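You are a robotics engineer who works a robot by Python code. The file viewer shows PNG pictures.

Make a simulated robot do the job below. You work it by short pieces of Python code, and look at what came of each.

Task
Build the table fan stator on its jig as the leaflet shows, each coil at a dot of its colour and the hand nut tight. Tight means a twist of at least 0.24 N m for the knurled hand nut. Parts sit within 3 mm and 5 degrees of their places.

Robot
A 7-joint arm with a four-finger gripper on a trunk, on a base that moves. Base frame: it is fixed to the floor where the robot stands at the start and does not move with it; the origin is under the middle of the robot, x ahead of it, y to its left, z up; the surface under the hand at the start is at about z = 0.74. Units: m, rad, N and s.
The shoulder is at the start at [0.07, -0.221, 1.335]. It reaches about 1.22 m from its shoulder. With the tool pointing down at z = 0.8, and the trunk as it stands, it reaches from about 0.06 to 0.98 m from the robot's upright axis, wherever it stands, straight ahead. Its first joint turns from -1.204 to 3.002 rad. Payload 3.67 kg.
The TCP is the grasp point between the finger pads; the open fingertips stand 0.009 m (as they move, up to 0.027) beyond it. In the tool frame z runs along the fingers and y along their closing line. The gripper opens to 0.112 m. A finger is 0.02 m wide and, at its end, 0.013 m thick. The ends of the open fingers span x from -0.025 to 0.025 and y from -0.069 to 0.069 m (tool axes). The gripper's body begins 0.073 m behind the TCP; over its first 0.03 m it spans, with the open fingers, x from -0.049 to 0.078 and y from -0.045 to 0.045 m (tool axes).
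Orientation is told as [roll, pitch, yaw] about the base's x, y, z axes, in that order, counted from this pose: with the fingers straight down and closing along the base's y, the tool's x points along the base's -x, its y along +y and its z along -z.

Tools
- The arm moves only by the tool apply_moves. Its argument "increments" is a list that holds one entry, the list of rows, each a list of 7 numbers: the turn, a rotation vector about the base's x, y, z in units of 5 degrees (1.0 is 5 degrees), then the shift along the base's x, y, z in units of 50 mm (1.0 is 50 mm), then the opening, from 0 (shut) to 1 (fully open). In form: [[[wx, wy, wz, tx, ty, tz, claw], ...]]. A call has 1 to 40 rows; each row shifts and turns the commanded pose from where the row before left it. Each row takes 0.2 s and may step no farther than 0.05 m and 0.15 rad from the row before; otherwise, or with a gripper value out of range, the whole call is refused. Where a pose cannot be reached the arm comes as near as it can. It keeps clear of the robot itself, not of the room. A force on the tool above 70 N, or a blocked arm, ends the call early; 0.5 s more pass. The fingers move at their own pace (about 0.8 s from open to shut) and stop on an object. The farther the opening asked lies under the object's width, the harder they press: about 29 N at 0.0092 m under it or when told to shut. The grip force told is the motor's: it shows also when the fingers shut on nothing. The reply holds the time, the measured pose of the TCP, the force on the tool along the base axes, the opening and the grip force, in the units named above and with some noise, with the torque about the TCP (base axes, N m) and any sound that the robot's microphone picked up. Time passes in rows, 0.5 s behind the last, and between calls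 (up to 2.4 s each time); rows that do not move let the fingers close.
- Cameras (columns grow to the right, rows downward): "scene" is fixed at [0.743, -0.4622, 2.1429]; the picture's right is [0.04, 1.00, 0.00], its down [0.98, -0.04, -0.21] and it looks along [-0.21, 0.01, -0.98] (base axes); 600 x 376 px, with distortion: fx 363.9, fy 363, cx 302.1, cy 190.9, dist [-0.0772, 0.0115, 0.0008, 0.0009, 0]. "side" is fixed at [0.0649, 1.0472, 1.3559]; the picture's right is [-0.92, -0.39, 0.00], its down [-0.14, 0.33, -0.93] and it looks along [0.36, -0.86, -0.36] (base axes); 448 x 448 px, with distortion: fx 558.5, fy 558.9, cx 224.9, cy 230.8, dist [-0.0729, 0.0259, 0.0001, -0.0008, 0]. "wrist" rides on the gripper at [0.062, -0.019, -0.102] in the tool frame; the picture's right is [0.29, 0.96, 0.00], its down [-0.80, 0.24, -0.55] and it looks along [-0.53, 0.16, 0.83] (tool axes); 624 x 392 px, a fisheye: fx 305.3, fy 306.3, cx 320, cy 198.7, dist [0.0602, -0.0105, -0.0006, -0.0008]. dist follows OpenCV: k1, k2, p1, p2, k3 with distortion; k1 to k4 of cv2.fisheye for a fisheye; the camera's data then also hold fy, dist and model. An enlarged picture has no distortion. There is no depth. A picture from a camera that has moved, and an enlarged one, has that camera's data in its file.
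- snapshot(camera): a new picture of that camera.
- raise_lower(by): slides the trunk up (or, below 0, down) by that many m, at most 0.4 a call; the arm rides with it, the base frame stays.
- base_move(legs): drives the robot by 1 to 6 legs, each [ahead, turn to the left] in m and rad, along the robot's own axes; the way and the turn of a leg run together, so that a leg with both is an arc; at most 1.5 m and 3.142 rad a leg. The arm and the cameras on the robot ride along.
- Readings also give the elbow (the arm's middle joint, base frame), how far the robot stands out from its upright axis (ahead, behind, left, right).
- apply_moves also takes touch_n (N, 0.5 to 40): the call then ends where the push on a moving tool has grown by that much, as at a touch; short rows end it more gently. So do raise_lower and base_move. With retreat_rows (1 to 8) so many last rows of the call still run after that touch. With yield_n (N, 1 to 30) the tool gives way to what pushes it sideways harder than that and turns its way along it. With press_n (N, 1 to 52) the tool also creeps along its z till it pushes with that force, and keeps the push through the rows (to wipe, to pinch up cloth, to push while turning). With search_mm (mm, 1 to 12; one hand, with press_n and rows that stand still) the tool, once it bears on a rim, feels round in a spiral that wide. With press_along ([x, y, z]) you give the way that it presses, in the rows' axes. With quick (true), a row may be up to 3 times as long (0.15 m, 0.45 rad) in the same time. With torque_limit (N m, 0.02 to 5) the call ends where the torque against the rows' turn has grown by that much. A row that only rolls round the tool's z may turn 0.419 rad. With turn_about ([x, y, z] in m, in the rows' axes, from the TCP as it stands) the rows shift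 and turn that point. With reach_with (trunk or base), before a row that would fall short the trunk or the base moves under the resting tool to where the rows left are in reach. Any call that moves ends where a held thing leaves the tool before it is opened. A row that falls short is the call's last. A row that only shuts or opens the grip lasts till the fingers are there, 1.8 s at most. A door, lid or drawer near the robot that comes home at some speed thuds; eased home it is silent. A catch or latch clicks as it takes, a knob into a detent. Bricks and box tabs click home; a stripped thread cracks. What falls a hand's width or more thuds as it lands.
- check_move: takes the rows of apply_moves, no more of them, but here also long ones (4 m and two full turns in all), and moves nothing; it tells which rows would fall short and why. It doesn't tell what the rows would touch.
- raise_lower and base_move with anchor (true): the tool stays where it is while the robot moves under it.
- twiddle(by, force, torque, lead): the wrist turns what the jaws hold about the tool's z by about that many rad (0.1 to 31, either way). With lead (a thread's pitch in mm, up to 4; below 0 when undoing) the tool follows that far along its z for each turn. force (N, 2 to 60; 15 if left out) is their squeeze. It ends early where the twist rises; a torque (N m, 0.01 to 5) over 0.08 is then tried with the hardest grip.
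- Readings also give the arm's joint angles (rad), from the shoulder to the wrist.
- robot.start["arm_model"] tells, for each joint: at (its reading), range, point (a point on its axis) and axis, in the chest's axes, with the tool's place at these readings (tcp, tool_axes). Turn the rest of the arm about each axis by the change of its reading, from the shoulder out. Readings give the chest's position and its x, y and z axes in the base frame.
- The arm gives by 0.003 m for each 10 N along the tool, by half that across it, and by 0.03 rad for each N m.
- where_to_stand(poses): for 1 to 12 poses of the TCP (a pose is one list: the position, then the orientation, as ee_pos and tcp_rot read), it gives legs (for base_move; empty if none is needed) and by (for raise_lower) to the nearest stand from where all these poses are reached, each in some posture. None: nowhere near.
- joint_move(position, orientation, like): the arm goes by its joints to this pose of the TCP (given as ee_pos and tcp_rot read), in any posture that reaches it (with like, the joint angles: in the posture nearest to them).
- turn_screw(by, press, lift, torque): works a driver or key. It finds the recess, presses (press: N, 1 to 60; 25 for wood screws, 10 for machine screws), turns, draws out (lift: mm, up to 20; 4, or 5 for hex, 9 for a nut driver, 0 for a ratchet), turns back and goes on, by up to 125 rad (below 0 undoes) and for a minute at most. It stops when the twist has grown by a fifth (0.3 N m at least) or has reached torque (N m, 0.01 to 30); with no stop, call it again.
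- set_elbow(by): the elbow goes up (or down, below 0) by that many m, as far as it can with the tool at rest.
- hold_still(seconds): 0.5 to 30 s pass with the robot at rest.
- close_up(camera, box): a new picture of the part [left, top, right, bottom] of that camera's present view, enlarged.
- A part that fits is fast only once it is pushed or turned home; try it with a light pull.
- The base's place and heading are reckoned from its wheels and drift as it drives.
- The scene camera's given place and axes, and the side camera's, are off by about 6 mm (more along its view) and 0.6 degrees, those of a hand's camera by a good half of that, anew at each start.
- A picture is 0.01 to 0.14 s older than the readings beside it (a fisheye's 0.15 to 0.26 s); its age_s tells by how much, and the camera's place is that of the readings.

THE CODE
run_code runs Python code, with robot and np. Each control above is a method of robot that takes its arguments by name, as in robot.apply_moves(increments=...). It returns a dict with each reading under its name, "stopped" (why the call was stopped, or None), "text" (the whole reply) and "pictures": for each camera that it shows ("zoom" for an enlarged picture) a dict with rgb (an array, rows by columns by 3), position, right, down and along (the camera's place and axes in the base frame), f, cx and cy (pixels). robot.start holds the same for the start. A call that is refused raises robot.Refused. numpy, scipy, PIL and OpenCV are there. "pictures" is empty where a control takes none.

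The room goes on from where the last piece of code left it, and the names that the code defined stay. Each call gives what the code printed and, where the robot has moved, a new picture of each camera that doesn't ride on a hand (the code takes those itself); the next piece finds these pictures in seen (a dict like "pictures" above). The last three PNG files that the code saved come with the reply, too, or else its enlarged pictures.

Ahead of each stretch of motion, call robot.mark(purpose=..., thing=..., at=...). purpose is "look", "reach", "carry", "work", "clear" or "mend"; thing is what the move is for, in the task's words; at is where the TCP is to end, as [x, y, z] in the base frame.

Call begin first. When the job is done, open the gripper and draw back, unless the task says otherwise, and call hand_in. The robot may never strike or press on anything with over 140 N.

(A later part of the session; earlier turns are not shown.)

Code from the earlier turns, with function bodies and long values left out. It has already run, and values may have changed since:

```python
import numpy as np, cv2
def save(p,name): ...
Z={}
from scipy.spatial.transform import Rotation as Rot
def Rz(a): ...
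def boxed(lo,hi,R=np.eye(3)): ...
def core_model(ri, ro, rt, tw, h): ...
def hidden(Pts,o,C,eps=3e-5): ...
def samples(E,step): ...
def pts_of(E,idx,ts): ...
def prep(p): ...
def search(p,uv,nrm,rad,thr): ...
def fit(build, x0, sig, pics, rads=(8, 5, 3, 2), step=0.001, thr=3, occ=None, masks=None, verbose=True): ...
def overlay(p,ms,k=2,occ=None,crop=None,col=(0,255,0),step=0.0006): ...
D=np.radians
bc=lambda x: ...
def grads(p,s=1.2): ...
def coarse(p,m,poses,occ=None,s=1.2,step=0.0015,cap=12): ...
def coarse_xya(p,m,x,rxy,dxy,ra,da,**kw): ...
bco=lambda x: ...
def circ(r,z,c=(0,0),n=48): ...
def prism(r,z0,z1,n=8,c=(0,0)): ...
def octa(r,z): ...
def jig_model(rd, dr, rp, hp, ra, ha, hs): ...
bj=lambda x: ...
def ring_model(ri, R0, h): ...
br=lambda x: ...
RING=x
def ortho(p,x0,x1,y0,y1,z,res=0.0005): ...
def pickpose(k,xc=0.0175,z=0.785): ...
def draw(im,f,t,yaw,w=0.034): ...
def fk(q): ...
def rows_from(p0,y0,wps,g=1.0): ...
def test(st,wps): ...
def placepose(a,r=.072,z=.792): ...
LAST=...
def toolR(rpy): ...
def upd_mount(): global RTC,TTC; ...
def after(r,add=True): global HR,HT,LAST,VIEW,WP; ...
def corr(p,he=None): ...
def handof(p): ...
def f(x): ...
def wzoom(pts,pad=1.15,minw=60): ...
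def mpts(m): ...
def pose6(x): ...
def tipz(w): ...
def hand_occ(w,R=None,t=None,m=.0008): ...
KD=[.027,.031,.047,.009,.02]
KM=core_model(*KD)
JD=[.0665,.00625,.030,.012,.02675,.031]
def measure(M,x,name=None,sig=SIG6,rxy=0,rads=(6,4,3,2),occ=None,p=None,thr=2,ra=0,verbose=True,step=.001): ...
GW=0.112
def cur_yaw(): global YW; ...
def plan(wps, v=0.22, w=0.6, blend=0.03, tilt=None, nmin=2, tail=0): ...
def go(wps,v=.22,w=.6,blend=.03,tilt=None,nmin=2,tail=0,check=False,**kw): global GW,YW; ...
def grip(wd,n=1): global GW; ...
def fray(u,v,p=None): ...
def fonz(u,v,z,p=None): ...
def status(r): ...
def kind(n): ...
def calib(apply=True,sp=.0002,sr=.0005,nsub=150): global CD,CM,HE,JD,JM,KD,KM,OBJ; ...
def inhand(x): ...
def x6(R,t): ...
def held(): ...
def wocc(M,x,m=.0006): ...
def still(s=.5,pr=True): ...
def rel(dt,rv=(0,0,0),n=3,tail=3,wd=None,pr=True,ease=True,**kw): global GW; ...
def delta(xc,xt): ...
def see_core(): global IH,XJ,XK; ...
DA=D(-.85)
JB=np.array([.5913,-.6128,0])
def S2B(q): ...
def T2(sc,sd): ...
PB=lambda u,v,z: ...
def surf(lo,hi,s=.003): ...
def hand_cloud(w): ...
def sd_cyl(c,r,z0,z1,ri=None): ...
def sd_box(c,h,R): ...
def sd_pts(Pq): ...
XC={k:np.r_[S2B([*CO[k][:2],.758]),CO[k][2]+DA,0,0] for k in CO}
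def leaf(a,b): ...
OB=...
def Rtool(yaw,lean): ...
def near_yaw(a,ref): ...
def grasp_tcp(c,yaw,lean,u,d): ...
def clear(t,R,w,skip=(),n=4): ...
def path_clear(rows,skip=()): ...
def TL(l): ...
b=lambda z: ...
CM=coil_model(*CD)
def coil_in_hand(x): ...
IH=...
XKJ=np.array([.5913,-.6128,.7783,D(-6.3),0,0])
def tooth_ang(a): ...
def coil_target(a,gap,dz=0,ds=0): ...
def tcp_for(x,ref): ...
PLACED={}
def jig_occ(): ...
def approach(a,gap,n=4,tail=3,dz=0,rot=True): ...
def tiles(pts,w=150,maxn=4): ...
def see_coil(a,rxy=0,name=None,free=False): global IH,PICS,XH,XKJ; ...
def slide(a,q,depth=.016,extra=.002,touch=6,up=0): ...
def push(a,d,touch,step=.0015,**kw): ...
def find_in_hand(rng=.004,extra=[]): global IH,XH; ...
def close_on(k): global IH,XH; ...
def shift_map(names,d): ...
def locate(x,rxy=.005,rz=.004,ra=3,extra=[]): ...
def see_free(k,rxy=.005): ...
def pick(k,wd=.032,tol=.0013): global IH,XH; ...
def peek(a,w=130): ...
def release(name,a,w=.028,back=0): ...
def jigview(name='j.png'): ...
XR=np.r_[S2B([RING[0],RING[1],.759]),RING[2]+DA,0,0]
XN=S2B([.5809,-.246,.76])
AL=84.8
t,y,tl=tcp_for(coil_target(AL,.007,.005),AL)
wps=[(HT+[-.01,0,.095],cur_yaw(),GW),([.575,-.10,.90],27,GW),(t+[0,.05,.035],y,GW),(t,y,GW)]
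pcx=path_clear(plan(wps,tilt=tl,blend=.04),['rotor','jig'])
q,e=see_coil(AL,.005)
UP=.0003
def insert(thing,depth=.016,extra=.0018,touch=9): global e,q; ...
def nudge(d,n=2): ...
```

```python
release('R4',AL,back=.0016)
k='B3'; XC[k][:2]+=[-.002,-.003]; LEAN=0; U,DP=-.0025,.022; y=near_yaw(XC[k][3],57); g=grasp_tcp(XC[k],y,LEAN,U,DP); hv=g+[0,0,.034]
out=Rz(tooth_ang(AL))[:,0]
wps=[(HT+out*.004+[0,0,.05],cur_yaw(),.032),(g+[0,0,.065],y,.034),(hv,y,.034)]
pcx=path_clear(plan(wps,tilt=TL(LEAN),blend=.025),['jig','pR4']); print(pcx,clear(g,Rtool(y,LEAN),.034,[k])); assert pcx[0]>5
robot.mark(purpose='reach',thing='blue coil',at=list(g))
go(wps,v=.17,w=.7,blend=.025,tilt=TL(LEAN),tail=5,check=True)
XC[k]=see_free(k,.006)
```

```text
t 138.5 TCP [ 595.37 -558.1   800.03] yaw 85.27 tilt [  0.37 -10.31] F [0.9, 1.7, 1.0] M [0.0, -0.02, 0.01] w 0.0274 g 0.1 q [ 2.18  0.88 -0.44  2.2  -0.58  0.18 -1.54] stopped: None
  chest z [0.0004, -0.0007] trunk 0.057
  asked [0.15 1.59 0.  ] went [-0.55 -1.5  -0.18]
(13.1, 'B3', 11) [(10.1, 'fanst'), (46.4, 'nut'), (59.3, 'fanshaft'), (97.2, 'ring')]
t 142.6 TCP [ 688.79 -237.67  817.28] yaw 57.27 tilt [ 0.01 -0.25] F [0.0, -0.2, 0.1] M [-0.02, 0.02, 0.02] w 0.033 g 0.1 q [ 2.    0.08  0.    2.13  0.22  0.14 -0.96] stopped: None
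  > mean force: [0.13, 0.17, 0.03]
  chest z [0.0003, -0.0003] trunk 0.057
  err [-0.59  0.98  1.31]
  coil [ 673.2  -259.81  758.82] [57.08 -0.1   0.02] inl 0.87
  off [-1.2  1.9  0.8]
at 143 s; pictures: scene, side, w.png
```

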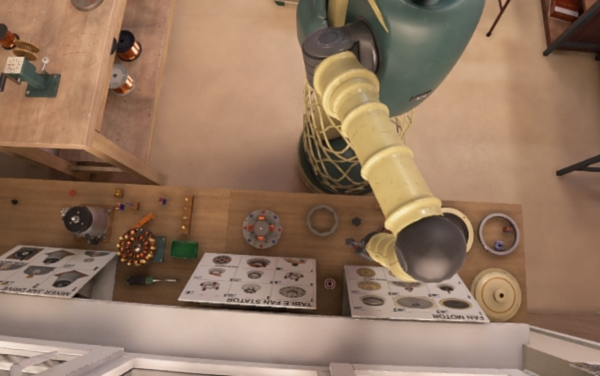

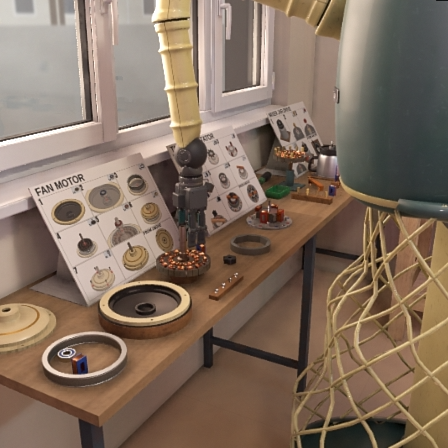

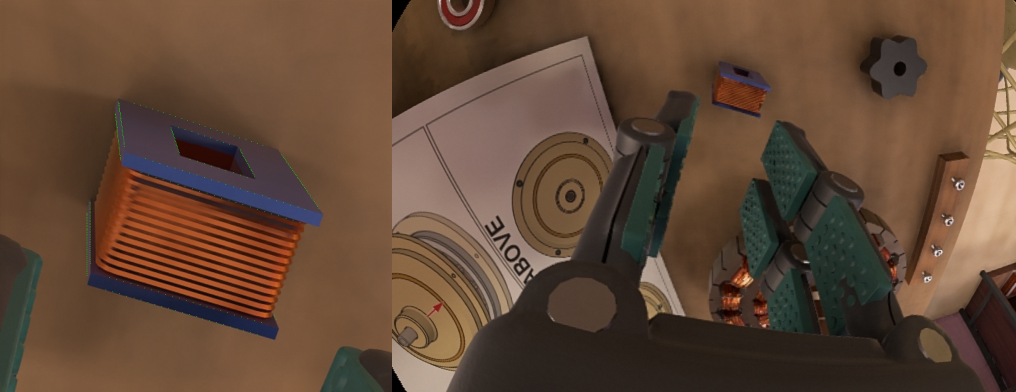

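```python
Z['w_nut0']=wzoom(np.array([fonz(895-392,67,.762)]),minw=90); print(fonz(899-392,69,.762))
LEAN=8; U,DP=-.0038,.021; pick('B3',wd=.034,tol=.0011)
```

```text
[ 0.5858 -0.2514  0.762 ]
  coil [ 673.32 -259.76  758.14] [57.12 -0.08 -0.  ] inl 0.85
  off [ 0.1  0.  -0.7]
t 145.0 TCP [ 686.62 -238.85  784.88] yaw 57.77 tilt [ 0.03 -7.91] F [1.4, 0.2, -0.7] M [-0.02, 0.02, 0.0] w 0.033 g 0.1 q [ 1.92  0.24  0.06  2.14  0.12  0.31 -0.99] stopped: None
  > mean force: [0.48, -0.15, 0.36]
  chest z [0.0002, -0.0001] trunk 0.057
  err [ 0.01 -0.03 -1.44]
  coil [ 673.08 -259.65  757.85] [57.16 -0.16  0.01] inl 0.87
  tip u -3.76 side -0.30 depth 22.12
t 145.6 TCP [ 686.7  -238.88  785.33] yaw 57.76 tilt [ 0.07 -7.94] F [0.5, -0.5, -0.1] M [-0.01, -0.03, 0.02] w 0.0237 g 29.3 q [ 1.93  0.24  0.06  2.14  0.12  0.3  -0.99] stopped: None
  > mean force: [0.17, 0.08, -0.05]
  chest z [0.0003, -0.0003] trunk 0.057
n [(755, 759)] med|r| 0.19 inl 0.83
  tip u -4.32 side -0.04 depth 22.10
  in hand [28.85  0.05 23.3 ] [-0.9899 -0.0003  0.1417]
at 146 s; pictures: scene, side, w.png
```

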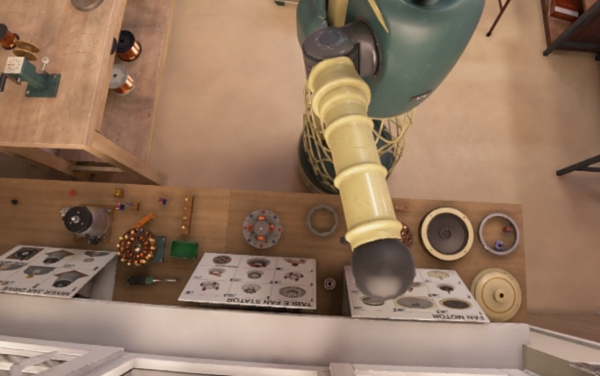

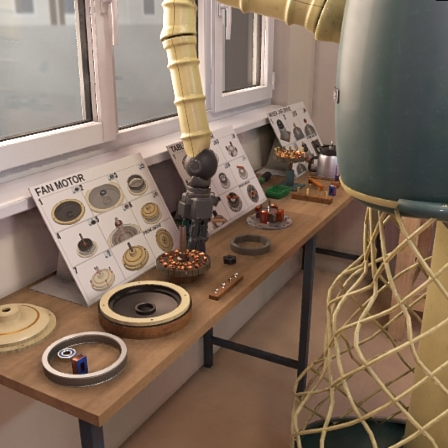

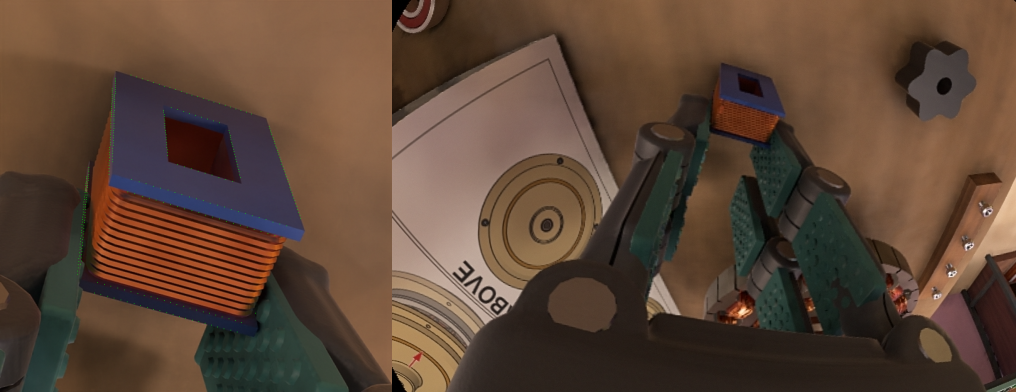

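```python
AL=129.8; t,y,tl=tcp_for(coil_target(AL,.007,.005),AL); out=Rz(tooth_ang(AL))[:,0]
wps=[(HT+[0,0,.055],cur_yaw(),GW),(t+out*.006+[0,.02,.035],y,GW),(t,y,GW)]
pcx=path_clear(plan(wps,tilt=tl,blend=.03),['jig']); print(pcx); assert pcx[0]>9
robot.mark(purpose='carry',thing='blue coil',at=list(tcp_for(coil_target(AL,-.016),AL)[0]))
go(wps,v=.15,w=.7,tilt=tl,blend=.03,tail=5,check=True); still(1,False); q,e=see_coil(AL,.005)
```

```text
(18.4, 'fanst', 0)
t 149.9 TCP [ 535.73 -545.02  802.07] yaw 129.65 tilt [ 0.23 -8.08] F [0.3, 0.4, -0.7] M [0.0, 0.0, 0.01] w 0.0237 g 28.7 q [ 1.97  0.6  -0.47  2.28 -0.87  0.37 -1.83] stopped: None
  > mean force: [0.23, -0.06, -0.69]
  chest z [0.0004, -0.0005] trunk 0.057
  err [0.13 0.63 0.35]
  core [ 589.68 -612.29  778.41] [-4.95 -0.63  0.11] n 382 med 0.25 inl 0.76 | coil n 715 med 0.26 inl 0.81
  window: gap 6.18 side -1.74 up 6.97 ang [-0.54 -0.38 -0.4 ] in hand [28.9  -0.03 23.25]
at 151 s; pictures: scene, side, w.png
```

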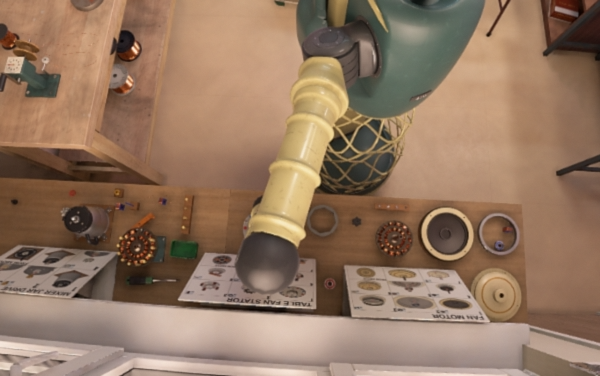

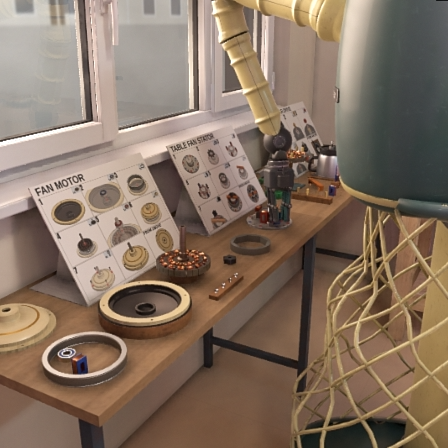

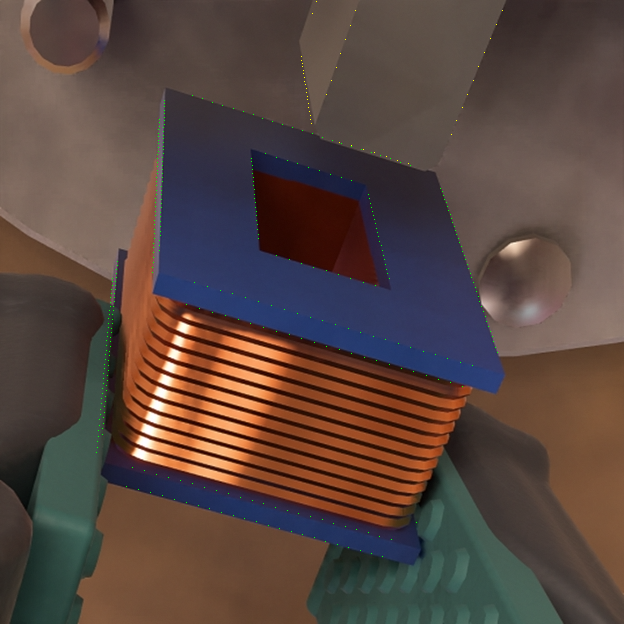

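```python
def combo(x):
    E,C=KM; R=Rz(x[8]); o=np.array([x[6],x[7],-.0318+x[9]])
    return np.concatenate([KE,JE@R.T+o]),C,*pose6(x)
KE=np.array([e for e in KM[0] if np.hypot(*((e[0]+e[1])/2)[:2])>.028]); 
JE=np.array(sum([circ(JD[1],0,(JD[0]*np.cos(k*np.pi/4),JD[0]*np.sin(k*np.pi/4)),20) for k in range(8)],[]))
def fit_core(oc,pics):
    x=fit(combo,[*XKJ[:4],0,0,0,0,DYJ,0],[.01,.01,.01,.1,.002,.002,2e-4,2e-4,.02,1e-4],pics,rads=(9,6,4,3,2),thr=1.2,occ=[oc]*len(pics),step=.0007,verbose=False); l=fit.last
    print('  core',(x[:3]*1e3).round(2),np.degrees(x[3:6]).round(2),'jig',(x[[6,7,9]]*1e3).round(2),np.degrees(x[8]).round(2),'n %d med %.2f inl %.2f'%(len(l['r']),np.median(abs(l['r'])),l['inl'])); return x
DYJ=D(-.3)
oc=hand_occ(LAST['grip_width'])+wocc(CM,held(),.0003)+jig_occ()
for i in range(2):
    pics=[PICS[0]]+tiles(mpts(combo([*XKJ,0,0,0,0])),170); x=fit_core(oc,pics); print(len(pics),(fit.last['sd']*1e3).round(2))
p=wzoom(mpts(combo(x))); save(overlay(p,[combo(x),(*KM,*pose6(x))],k=1.5,occ=oc,step=.001)[:600],'w.png')
```

```text
core [ 589.81 -612.28  778.93] [-5.06  0.01 -0.16] jig [-0.03 -0.07 -0.09] -1.26 n 338 med 0.21 inl 0.83
3 [0.02 0.02 0.06 0.51 1.04 1.22 0.05 0.06 0.64 0.07]
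  core [ 589.81 -612.27  778.94] [-5.05  0.01 -0.16] jig [-0.03 -0.08 -0.1 ] -1.26 n 333 med 0.19 inl 0.83
3 [0.02 0.02 0.06 0.51 1.03 1.22 0.05 0.06 0.65 0.07]
at 151 s; pictures: w.png
```

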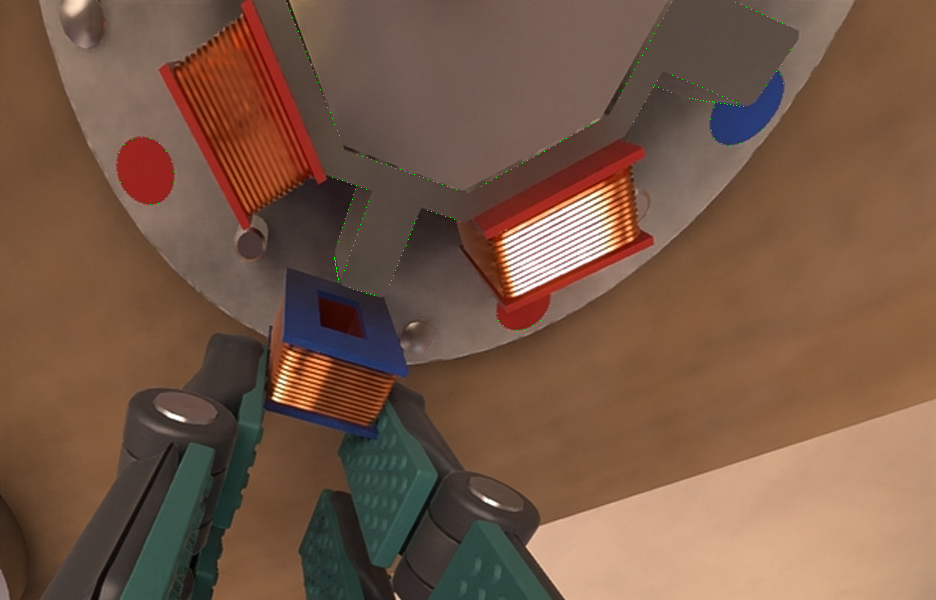

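```python
DYJ=x[8]; XKJ=x[:6]
def see_coil(a,rxy=0,name=None):
    global XKJ,IH,XH,PICS,DYJ
    oc=hand_occ(LAST['grip_width'])+wocc(CM,held(),.0003)+jig_occ(); x0=XKJ.copy()
    m=combo([*XKJ[:4],0,0,0,0,DYJ,0]); M=(m[0],m[1])
    XKJ=measure(M,[*XKJ[:4],0,0],None,occ=oc,rxy=max(rxy,.003),sig=[.01,.01,.01,.1,.002,.002],step=.0005,rads=(8,5,3,2),verbose=False,thr=1.5)
    for v in PLACED.values(): v[:3]+=XKJ[:3]-x0[:3]
    oc=hand_occ(LAST['grip_width'])+wocc(CM,held(),.0003)+jig_occ()
    pc_=wzoom(mpts((*CM,*pose6(held()))),pad=1.25); PICS=[pc_]+tiles(mpts((*M,*pose6(XKJ))),170)
    x=fit_core(oc,PICS); XKJ=x[:6]; DYJ=x[8]
    deep=np.linalg.norm((held()[:3]-XKJ[:3])[:2])<.05; sg=[.0001]*3+[.003]*3 if deep else [.003]*3+[.05]*3
    XH=fit(lambda x:(*CM,*pose6(x)),held(),sg,[pc_],rads=(6,4,3,2),thr=1.0,occ=[hand_occ(LAST['grip_width']+.0012,m=.0003)+wocc(KM,XKJ,.0004)+jig_occ()],step=.0004,verbose=False); l2=fit.last; IH=inhand(XH)
    A=tooth_ang(a); Rk,tk=pose6(XKJ); Rt=Rk@Rz(A-XKJ[3]); R,t=pose6(XH); s=1 if IH[0][0,0]>0 else -1
    q=Rt.T@(t+R@[s*.0075,0,0]-tk)-[KD[2],0,-.01]; e=Rot.from_matrix(Rt.T@R@Rz(np.pi*(s>0))).as_rotvec()
    print('  window: gap %.2f side %.2f up %.2f'%tuple(q*1e3),'ang',np.degrees(e).round(2),'in hand',(IH[1]*1e3).round(2),'inl %.2f'%l2['inl'])
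    im=overlay(pc_,[(*CM,*pose6(XH))],k=1,occ=wocc(KM,XKJ,0),step=.001); im=overlay({**pc_,'rgb':im},[(*KM,*pose6(XKJ))],k=1,occ=oc,step=.001,col=(255,255,0)); save(im,'w.png'); return q,e
q,e=see_coil(AL); insert('blue coil',extra=.0022)
```

```text
core [ 589.8  -612.28  778.93] [-5.06 -0.   -0.14] jig [-0.02 -0.06 -0.1 ] -1.26 n 334 med 0.19 inl 0.82
  window: gap 6.23 side -1.51 up 6.15 ang [ 0.08 -0.06 -0.31] in hand [28.9  -0.03 23.25] inl 0.81
t 152.6 TCP [ 537.43 -550.1   795.55] yaw 129.65 tilt [ 0.27 -8.13] F [0.2, 0.4, -0.4] M [0.02, 0.01, -0.03] w 0.0237 g 28.8 q [ 1.96  0.61 -0.47  2.27 -0.88  0.36 -1.83] stopped: None
  > mean force: [-0.14, -0.12, -0.45]
  chest z [0.0004, -0.0005] trunk 0.057
  asked [ 1.8  -4.52 -5.76] went [ 1.59 -4.99 -6.52]
  core [ 589.36 -612.28  777.82] [-5.08 -0.01 -0.11] jig [-0.04 -0.04 -0.06] -1.25 n 378 med 0.13 inl 0.86
  window: gap 1.09 side 0.16 up 0.91 ang [ 0.17 -0.22 -0.36] in hand [28.9  -0.05 23.  ] inl 0.83
not yet in line
at 153 s; pictures: scene, side, w.png
```

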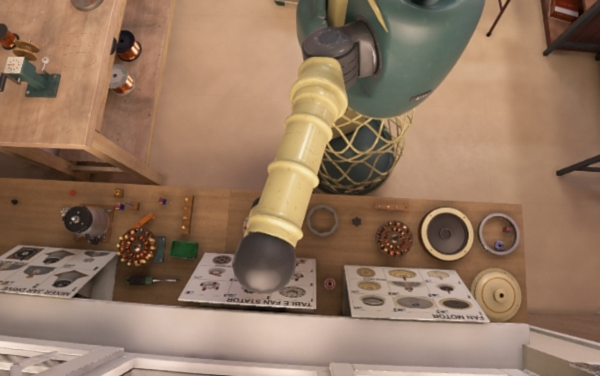

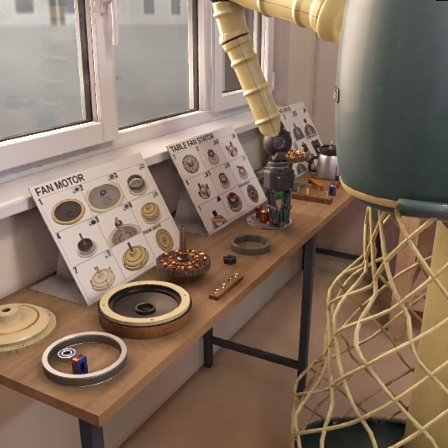

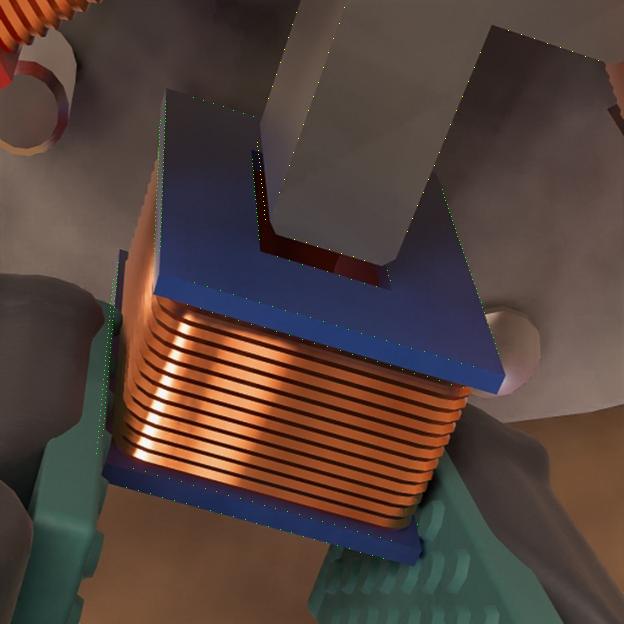

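```python
q[2]=.0007
robot.mark(purpose='work',thing='blue coil',at=list(tcp_for(coil_target(AL,-.016),AL)[0])); q,e=slide(AL,q,extra=.0022,touch=9,up=UP); peek(AL)
```

```text
t 155.5 TCP [ 549.86 -563.19  795.67] yaw 129.83 tilt [ 0.21 -8.24] F [-3.0, 6.0, 2.8] M [0.08, 0.04, 0.05] w 0.0237 g 29.2 q [ 2.01  0.66 -0.47  2.24 -0.92  0.3  -1.84] stopped: None
  chest z [-0.0001, -0.0004] trunk 0.057
  went [-18.02  -1.13   0.12] rows 13
  core [ 590.91 -611.95  778.54] [-4.96  0.05  0.03] jig [0.04 0.08 0.01] -1.25 n 185 med 0.16 inl 0.89
  window: gap -16.14 side 0.23 up 0.28 ang [-0.05 -0.35 -0.09] in hand [28.87 -0.02 22.86] inl 0.64
at 156 s; pictures: scene, side, w.png
```

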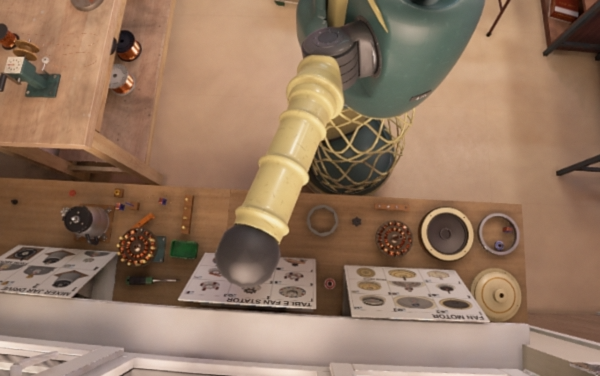

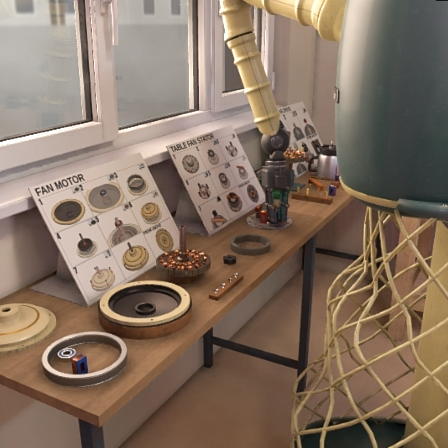

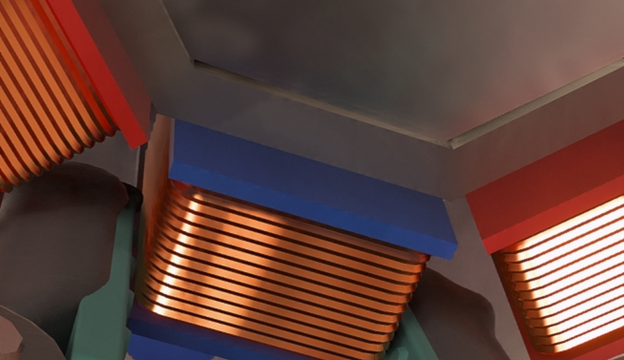

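```python
release('B3',AL,back=.0016)
k='B4'; shift_map(['B4','rotor'],[.002,.001,0]); LEAN=10; U,DP=-.0033,.0155; y=near_yaw(XC[k][3],-13); g=grasp_tcp(XC[k],y,LEAN,U,DP); hv=g+[0,0,.028]
out=Rz(tooth_ang(AL))[:,0]
wps=[(HT+out*.012+[0,0,.065],cur_yaw(),.032),([.575,-.11,.90],60,.032),(g+[0,0,.08],y,.032),(hv,y,.032)]
pcx=path_clear(plan(wps,tilt=TL(LEAN),blend=.04),['jig','pB3','pR4','pR1']); print(pcx,clear(g,Rtool(y,LEAN),.031,[k])); assert pcx[0]>5
robot.mark(purpose='reach',thing='blue coil',at=list(g))
go(wps,v=.2,w=.7,blend=.04,tilt=TL(LEAN),tail=5,check=True)
x=see_free(k); shift_map(['B4','rotor'],x[:3]-XC[k][:3]); XC[k]=x
```

```text
t 156.3 TCP [ 548.19 -564.25  796.22] yaw 129.63 tilt [ 0.21 -8.35] F [-2.3, 2.2, 0.1] M [0.07, 0.03, -0.05] w 0.0284 g 0.0 q [ 2.01  0.66 -0.47  2.24 -0.92  0.3  -1.84] stopped: None
  chest z [0.0001, -0.0005] trunk 0.057
  asked [-1.03  1.22  0.  ] went [-1.66 -1.05  0.55]
(12.4, 'B4', 25) [(3.2, 'rotor'), (91.3, 'cover'), (118.8, 'bowl'), (334.4, 'fanst')]
t 163.9 TCP [673.66 325.62 820.99] yaw -13.13 tilt [ 0.04 -9.78] F [0.1, 0.0, 0.5] M [-0.03, 0.01, -0.02] w 0.0317 g 0.1 q [ 1.61 -0.26  0.86  1.25  1.69  0.98 -1.08] stopped: None
  > mean force: [0.03, 0.22, -0.09]
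  chest z [0.0003, -0.0001] trunk 0.057
  err [2.75 0.77 0.55]
  coil [650.91 330.44 757.44] [-12.29   0.12   0.04] inl 0.71
  off [ 2.7  0.4 -0.6]
at 164 s; pictures: scene, side, w.png
```

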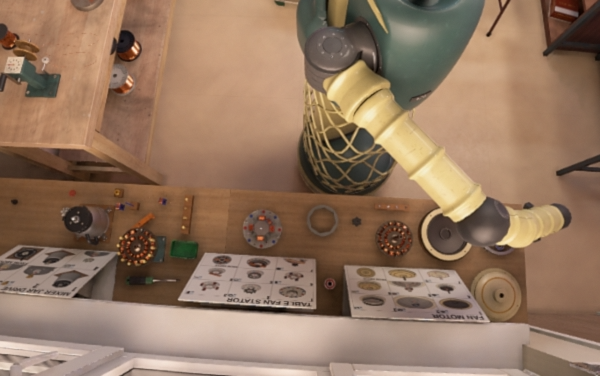

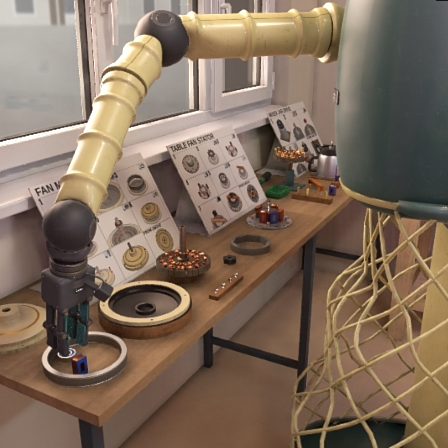

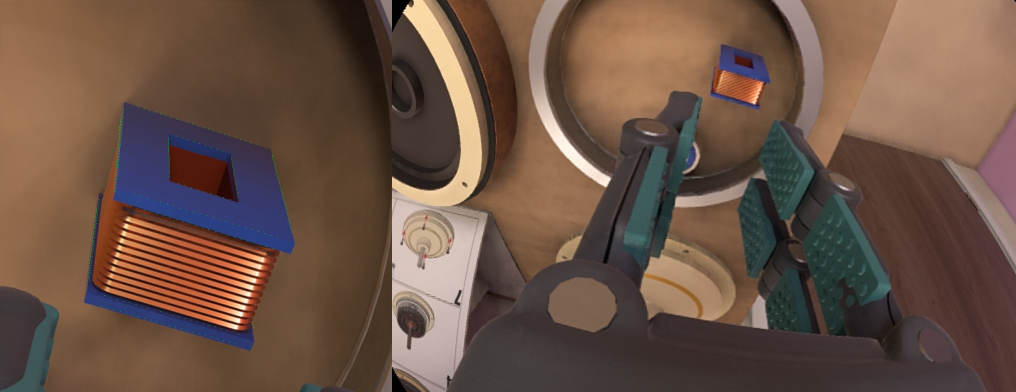

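```python
for uv in[(803,85),(797,125),(785,20),(821,75),(548,65),(530,65)]:
    q_=fonz(uv[0]-392,uv[1],.7585); print(q_,OB['rotor'](np.array([[*q_[:2],.75]])))
def pick(k,wd=.032,tol=.0013):
    global IH,XH
    still(.5,False); x=see_free(k); assert locate.inl>.66; y=near_yaw(x[3],cur_yaw())+.4; g=grasp_tcp(x,y,LEAN,U,DP)
    go([(g,y,wd)],v=.05,tilt=TL(LEAN),tail=3)
    x=locate(x,.003,.002); q=coil_in_hand(x); XH=x
    if abs(q[0]-U)<tol and abs(q[1])<.0016 and abs(q[2]-DP)<.0025 and locate.inl>.66: close_on(k)
    else: save(measure.im,'w.png')
pick('B4',wd=.032,tol=.0012)
```

```text
[0.6529 0.3636 0.7585] [-0.0038]
[0.6765 0.3652 0.7585] [-0.0053]
[0.6214 0.3491 0.7585] [-0.0034]
[0.6462 0.3718 0.7585] [0.0017]
[0.6468 0.2282 0.7585] [-0.0011]
[0.646  0.2166 0.7585] [0.0011]
  coil [650.56 330.55 758.17] [-12.81   0.08  -0.01] inl 0.69
  off [-0.3  0.1  0.7]
t 166.1 TCP [672.57 324.93 791.69] yaw -12.14 tilt [ 0.02 -9.94] F [-0.2, 0.1, 0.0] M [0.01, 0.01, -0.01] w 0.0317 g 0.0 q [ 1.56 -0.28  0.83  1.21  1.67  0.96 -1.09] stopped: None
  > mean force: [0.05, 0.18, -0.15]
  chest z [0.0002, 0.0001] trunk 0.057
  err [-0.69 -0.63 -0.87]
  coil [649.37 330.49 757.78] [-12.82   0.09   0.26] inl 0.83
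  tip u -3.88 side -0.50 depth 15.96
t 166.7 TCP [672.74 324.93 791.57] yaw -12.15 tilt [ 0.03 -9.92] F [0.7, 0.3, -0.4] M [0.03, 0.04, -0.03] w 0.0234 g 29.1 q [ 1.56 -0.28  0.83  1.21  1.67  0.96 -1.09] stopped: None
  > mean force: [0.1, -0.19, 0.29]
  chest z [0.0002, 0.0001] trunk 0.057
n [(767, 802)] med|r| 0.21 inl 0.79
  tip u -4.24 side -0.09 depth 15.98
  in hand [29.7   0.13 29.21] [-0.9843 -0.0095  0.1764]
at 167 s; pictures: scene, side, w.png
```

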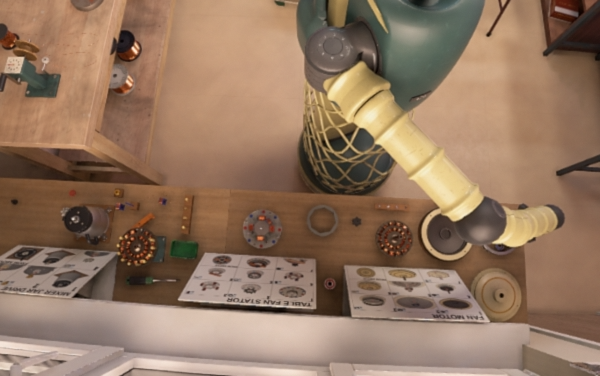

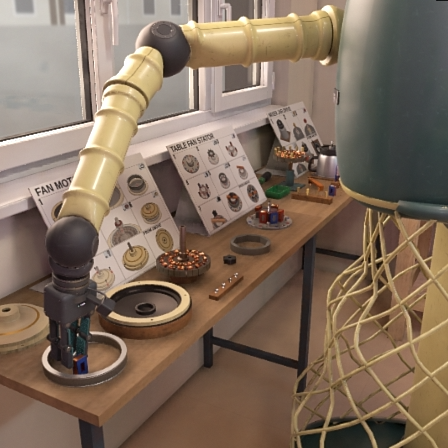

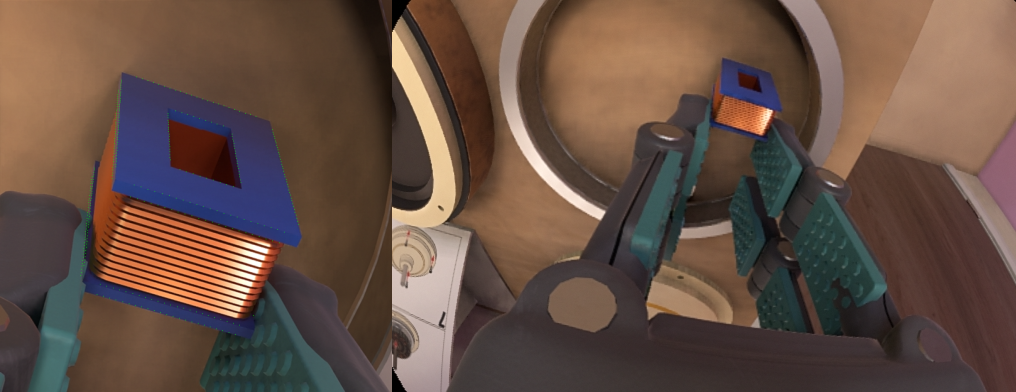

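```python
AL=39.8; t,y,tl=tcp_for(coil_target(AL,.007,.005),AL); out=Rz(tooth_ang(AL))[:,0]
wps=[(HT+[0,0,.095],cur_yaw(),GW),([.575,-.11,.90],15,GW),([.64,-.38,.865],31,GW),(t+out*.003+[0,.02,.04],y,GW),(t,y,GW)]
pcx=path_clear(plan(wps,tilt=tl,blend=.04),['rotor']); print(pcx); assert pcx[0]>9
robot.mark(purpose='carry',thing='blue coil',at=list(tcp_for(coil_target(AL,-.016),AL)[0]))
go(wps,v=.19,w=.7,tilt=tl,blend=.04,tail=5,check=True); still(1,False); q,e=see_coil(AL,.005)
```

```text
(18.6, 'jig', 25)
t 173.6 TCP [ 656.08 -557.15  807.52] yaw 40.40 tilt [ -0.04 -10.26] F [-0.5, -0.9, -0.6] M [0.0, -0.03, 0.02] w 0.0234 g 28.9 q [ 2.26  0.96 -0.38  2.17  0.1   0.25 -1.47] stopped: None
  > mean force: [-0.03, 0.08, -0.7]
  chest z [0.0004, -0.0006] trunk 0.057
  err [-0.4  -0.31 -0.02]
  core [ 591.07 -610.79  778.27] [-6.84 -0.1  -0.09] jig [-0.25  0.03 -0.06] 0.48 n 263 med 0.22 inl 0.79
  window: gap 5.93 side 0.86 up 4.83 ang [-0.07 -0.11  1.71] in hand [29.56  0.06 29.5 ] inl 0.80
at 175 s; pictures: scene, side, w.png
```

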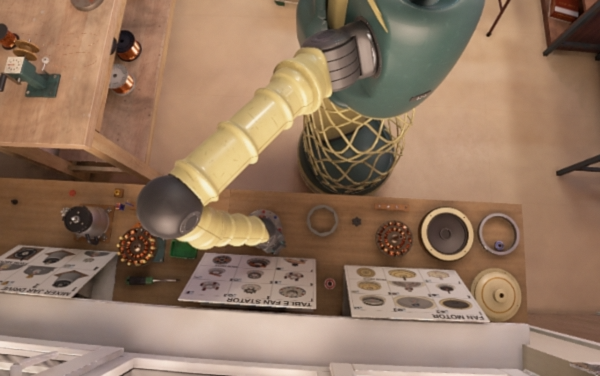

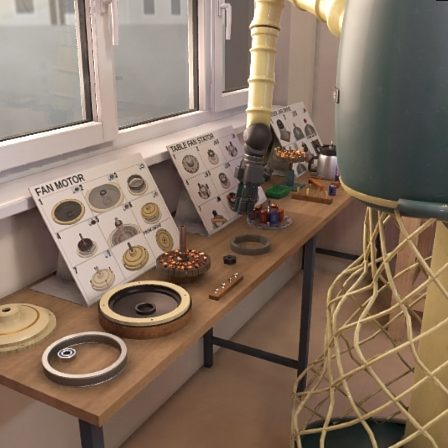

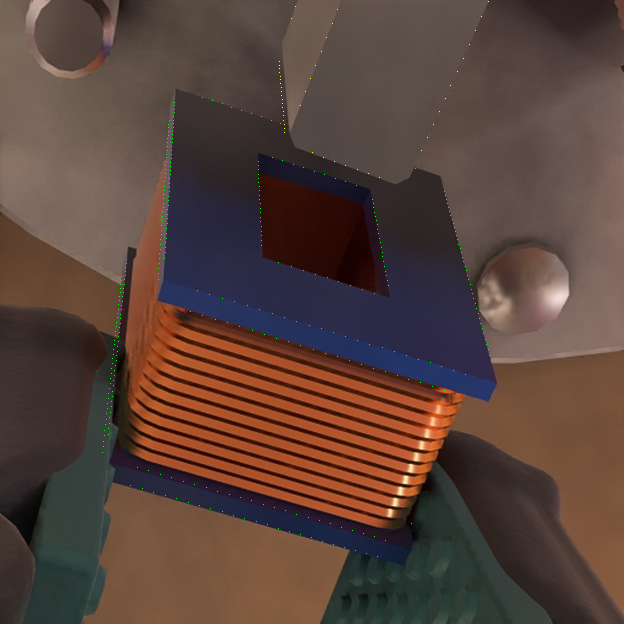

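```python
def insert(thing,depth=.016,extra=.002,touch=9):
    global q,e
    z0=IH[1][2]; q,e=approach(AL,.0017,tail=4,dz=UP); q[2]+=(IH[1][2]-z0)*.8; print('  up',round(q[2]*1e3,2))
    if abs(q[1])<.0009 and abs(q[2]-UP)<.0007 and q[0]>.0007 and abs(e).max()<D(1):
        robot.mark(purpose='work',thing=thing,at=list(tcp_for(coil_target(AL,-depth),AL)[0])); q,e=slide(AL,q,depth=depth,extra=extra,touch=touch,up=UP); print('  F',(Rz(tooth_ang(AL)).T@LAST['wrist_force']).round(1)); peek(AL)
    else: print('not yet in line')
insert('blue coil')
```

```text
t 176.3 TCP [ 654.05 -561.72  803.07] yaw 38.95 tilt [  0.27 -10.23] F [-0.1, -0.1, -0.6] M [-0.01, -0.02, -0.02] w 0.0234 g 28.5 q [ 2.26  0.97 -0.38  2.16  0.11  0.25 -1.46] stopped: None
  > mean force: [-0.41, -0.1, -0.65]
  chest z [0.0005, -0.0006] trunk 0.057
  asked [-2.08 -4.06 -4.6 ] went [-2.12 -4.59 -4.34]
  core [ 591.62 -612.03  778.47] [-6.83 -0.04 -0.05] jig [-0.33 -0.   -0.05] 0.49 n 286 med 0.18 inl 0.79
  window: gap 1.69 side 0.82 up 0.74 ang [ 0.27 -0.48  0.29] in hand [29.51  0.06 29.01] inl 0.80
  up 0.34
t 179.2 TCP [ 640.34 -574.07  803.6 ] yaw 38.86 tilt [  0.4 -10.5] F [3.7, 4.5, 1.2] M [0.05, 0.02, -0.03] w 0.0234 g 28.8 q [ 2.3   1.   -0.43  2.17  0.07  0.26 -1.47] stopped: None
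  chest z [0.0005, -0.0004] trunk 0.057
  went [-18.41  -1.23   0.52] rows 13
  core [ 591.16 -612.29  779.05] [-6.9   0.05 -0.01] jig [-0.09  0.09 -0.  ] 0.6 n 81 med 0.19 inl 0.86
  window: gap -16.00 side -0.34 up 0.58 ang [ 0.21 -0.84  0.36] in hand [29.48  0.08 28.95] inl 0.61
  F [5.7 1.3 1.2]
at 179 s; pictures: scene, side, w.png
```

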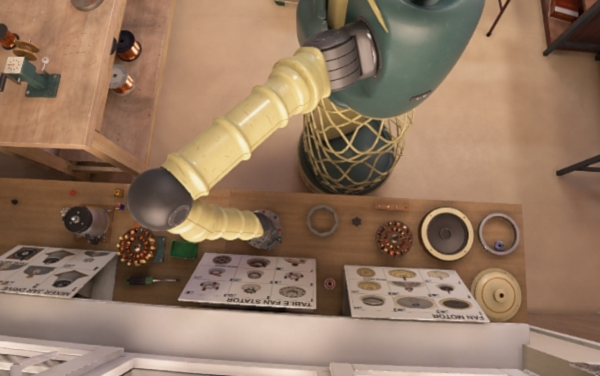

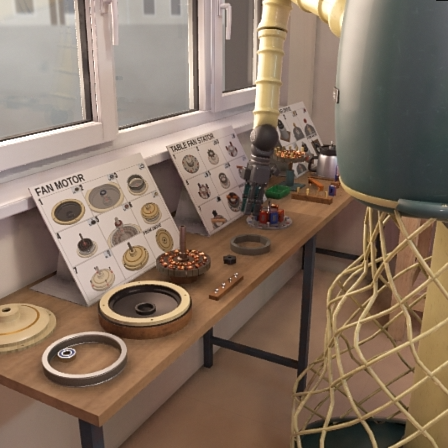

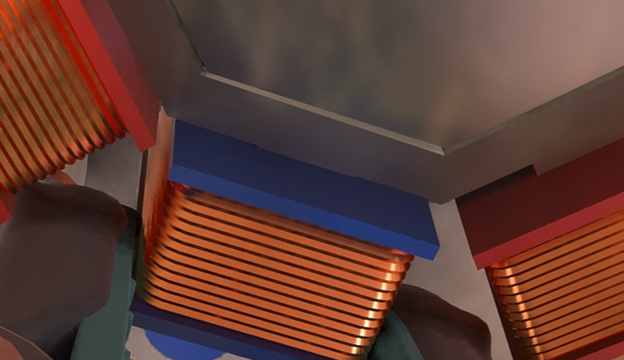

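```python
release('B4',AL,back=.0016)
out=Rz(tooth_ang(AL))[:,0]; t=HT+out*.012+[0,0,.065]; robot.mark(purpose='clear',thing='blue coil',at=list(t))
go([(HT+out*.007+[0,0,.008],cur_yaw(),.028),(t,cur_yaw()-3,.032)],v=.1,blend=.01,tilt=TL(8))
def sim_legs(legs,n=8):
    x,y,h=LAST['robot x, y, heading']; out=[]
    for a,tn in legs:
        for i in range(n): h+=tn/n/2; x+=a/n*np.cos(h); y+=a/n*np.sin(h); h+=tn/n/2; out.append((x,y,h))
    return out
def equiv(st,q,yaw):
    x,y,h=LAST['robot x, y, heading']; return Rz(h-st[2])@(np.array(q)-[st[0],st[1],0])+[x,y,0],yaw+np.degrees(h-st[2])
for legs in ([[0,.5],[-.27,.62],[0,-1.58]],[[0,.8],[-.27,0],[0,-1.26]]):
    S=sim_legs(legs,6); w=[equiv(s,HT,cur_yaw()) for s in S]; print(np.round(S[-1],3))
    for nm,ex in dict(B=[([.46,-1.02,.86],-106),([.47,-1.19,.86],-102),([.47,-1.19,.79],-102),([.52,-.67,.80],-140)],N=[([.573,-.38,.82],0),([.586,-.25,.85],0),([.586,-.25,.77],0)]).items():
        print(nm,robot.check_move(increments=[rows_from(HT,cur_yaw(),w+[equiv(S[-1],*e_) for e_ in ex],GW/.112)])['text'][:300])
```

```text
t 180.1 TCP [ 640.41 -573.5   802.53] yaw 39.08 tilt [ -0.2  -10.23] F [2.2, 0.8, 1.4] M [-0.02, -0.03, 0.04] w 0.0278 g 0.5 q [ 2.29  1.   -0.43  2.17  0.08  0.26 -1.46] stopped: None
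  chest z [0.0005, -0.0005] trunk 0.057
  asked [1.26 0.99 0.  ] went [ 0.07  0.57 -1.07]
t 181.6 TCP [ 648.68 -565.8   868.01] yaw 35.92 tilt [ 0.7  -7.99] F [0.2, 0.3, -0.2] M [-0.02, -0.01, -0.03] w 0.0304 g 0.0 q [ 2.42  0.85 -0.52  2.24  0.14  0.18 -1.38] stopped: None
  chest z [0.0003, -0.0004] trunk 0.057
  err [-1.17  0.29  0.48]
[-0.001 -0.423 -0.119]
B every row is in reach
N every row is in reach
[-0.005 -0.425 -0.119]
B every row is in reach
N every row is in reach
at 182 s; pictures: scene, side
```

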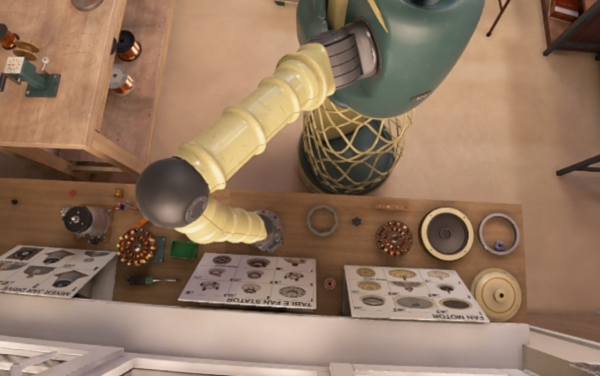

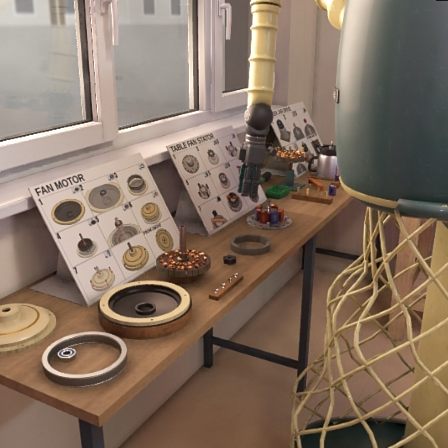

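```python
def see_jig(rxy=.006,ra=0,extra=[]):
    global XKJ,DYJ
    x0=XKJ.copy(); oc=hand_occ(LAST['grip_width'])+jig_occ()+extra
    E=[np.array(combo([*XKJ[:4],0,0,0,0,DYJ,0])[0])]; Rk,tk=pose6([*XKJ[:4],0,0])
    M=(E[0],KM[1]); XKJ=measure(M,[*XKJ[:4],0,0],None,occ=oc,rxy=rxy,ra=ra,sig=[.01,.01,.01,.1,.002,.002],step=.0005,rads=(8,5,3,2),thr=1.5)
    replace(); oc=hand_occ(LAST['grip_width'])+jig_occ()+extra
    x=fit_core(oc,tiles(mpts((*M,*pose6(XKJ))),170)); XKJ=x[:6]; DYJ=x[8]; replace(); return x
ANG=dict(R2=-96,R1=-186,R3=-6,R4=84,B3=129,B4=39,B2=-51,B1=-141)
def replace():
    for n in PLACED: A=tooth_ang(ANG[n]); PLACED[n]=np.r_[XKJ[:3]+Rz(A)@[KD[1]+.0077,0,-.01],A,0,0]
robot.mark(purpose='reach',thing='blue coil',at=list(HT))
r=robot.base_move(legs=[[0,.5],[-.27,.62],[0,-1.6]],anchor=True); after(r); status(r); print(r['robot x, y, heading'],r['elbow'])
still(1,False); XOLD=XKJ.copy(); AOLD=XKJ[3]+DYJ; see_jig(.015,2); save(measure.im,'w.png')
```

```text
t 206.0 TCP [ 651.44 -564.22  867.56] yaw 35.98 tilt [ 0.21 -7.78] F [0.9, 0.6, -0.4] M [-0.01, -0.02, 0.01] w 0.0304 g 0.0 q [ 2.07 -0.15  0.19  1.89 -0.3  -0.07 -0.26] stopped: None
  chest z [0.0002, -0.0001] trunk 0.057
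[0.002, -0.4279, -0.14] [0.5091, -0.6362, 1.5514]
None pos [ 591.59 -618.03  778.22] ang [-7.43 -0.11  0.14] n 271 med 0.12 inl 0.77
  core [ 591.4  -617.99  778.21] [-7.46 -0.03 -0.01] jig [-0.  0.  0.] 0.6 n 175 med 0.13 inl 0.94
at 207 s; pictures: scene, side, w.png
```

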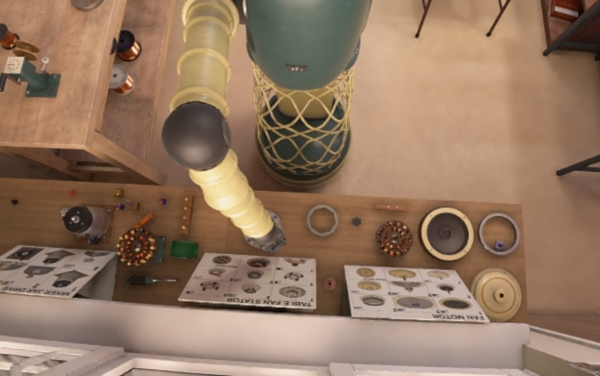

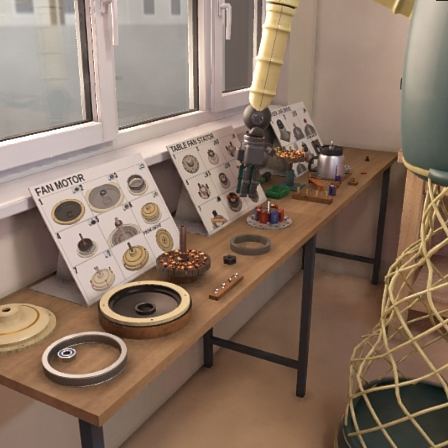

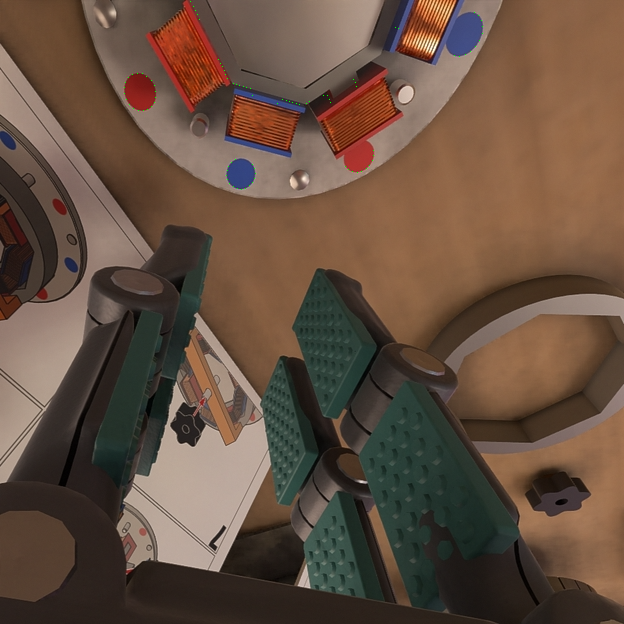

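```python
dA=XKJ[3]+DYJ-D(-6.33); JN=np.r_[XKJ[:2],0]; JO=JB.copy()
def O2N(q): return (np.array(q)-JO)@Rz(dA).T+JN
for n in list(OB): OB[n]=(lambda f:lambda Q:f((Q-JN)@Rz(dA)+JO))(OB[n])
for n in XC: XC[n][:3]=O2N(XC[n][:3]); XC[n][3]+=dA
XR[:3]=O2N(XR[:3]); XR[3]+=dA; XN=O2N([.5858,-.2514,.762]); JB=JN.copy(); DA+=dA
def coil_gap(n,p=None,ext=[]):
    x0=PLACED[n]; A=x0[3]; sv=PLACED.pop(n); oc=jig_occ()+wocc(KM,XKJ,.0004)+ext; PLACED[n]=sv
    if p is None: p=wzoom(mpts((*CM,*pose6(x0))),pad=1.5); oc=oc+hand_occ(LAST['grip_width'])
    gs=np.arange(-.001,.009,.0002); sc=coarse(p,(*CM,*pose6(x0)),[(Rz(A),x0[:3]+Rz(A)@[g,0,0]) for g in gs],occ=oc,s=1.5,step=.0007); g=gs[sc.argmax()]
    b=lambda z:(*CM,Rz(A+z[3])@Rot.from_rotvec([0,z[4],0]).as_matrix(),x0[:3]+Rz(A)@z[:3])
    z=fit(b,[g,0,-.0002,0,0],[.002,.0003,.0001,.02,.005],[p],rads=(4,3,2),occ=[oc],verbose=False,thr=1.5); print(n,'gap %.2f side %.2f yaw %.1f inl %.2f'%((z[0]+.0002)*1e3,z[1]*1e3,np.degrees(z[3]),fit.last['inl'])); return z[0]+.0002
G={n:coil_gap(n) for n in('R3','B4','R4','B3')}
def push_pose(a,r,depth=.02): A=tooth_ang(a); return XKJ[:3]+Rz(A)@[r+.025,0,.009-depth+tipz(.013)],np.degrees(A)
AL=ANG['R4']; t,y=push_pose(AL,KD[1]+.015+G['R4']+.006); out=Rz(tooth_ang(AL))[:,0]
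robot.mark(purpose='mend',thing='red coil',at=list(push_pose(AL,KD[1]+.015)[0]))
go([(t+out*.003+[0,0,.035],y,.014),(t,y,.014)],v=.1,blend=.02,tail=4,check=True)
see_jig(.003); g=coil_gap('R4'); print(Rz(tooth_ang(AL)).T@(HT-push_pose(AL,KD[1]+.015)[0])*1e3); peek(AL,170)
```

```text
R3 gap 0.04 side -0.15 yaw 1.5 inl 0.65
B4 gap 0.08 side -0.33 yaw 0.6 inl 0.26
R4 gap 1.15 side 0.09 yaw -0.4 inl 0.26
B3 gap 0.57 side -0.09 yaw 0.2 inl 0.32
t 210.3 TCP [ 601.13 -540.25  794.09] yaw 82.44 tilt [ 0.22 -0.11] F [-0.1, -0.7, 0.3] M [0.03, 0.01, -0.01] w 0.0145 g 0.0 q [ 1.96 -0.26  0.18  1.85 -0.65 -0.12 -0.63] stopped: None
  > mean force: [-0.1, -0.11, -0.12]
  chest z [0.0002, -0.0002] trunk 0.057
  err [-0.43  0.14  0.41]
None pos [ 589.61 -617.87  778.36] ang [-7.5   0.01  0.02] n 204 med 0.09 inl 0.79
  core [ 589.36 -617.77  778.53] [-7.56  0.01 -0.09] jig [-0.  0.  0.] 0.6 n 78 med 0.25 inl 0.92
R4 gap -0.24 side -0.18 yaw 0.3 inl 0.36
[ 7.2851 -1.4734  0.0908]
at 210 s; pictures: scene, side, w.png
```

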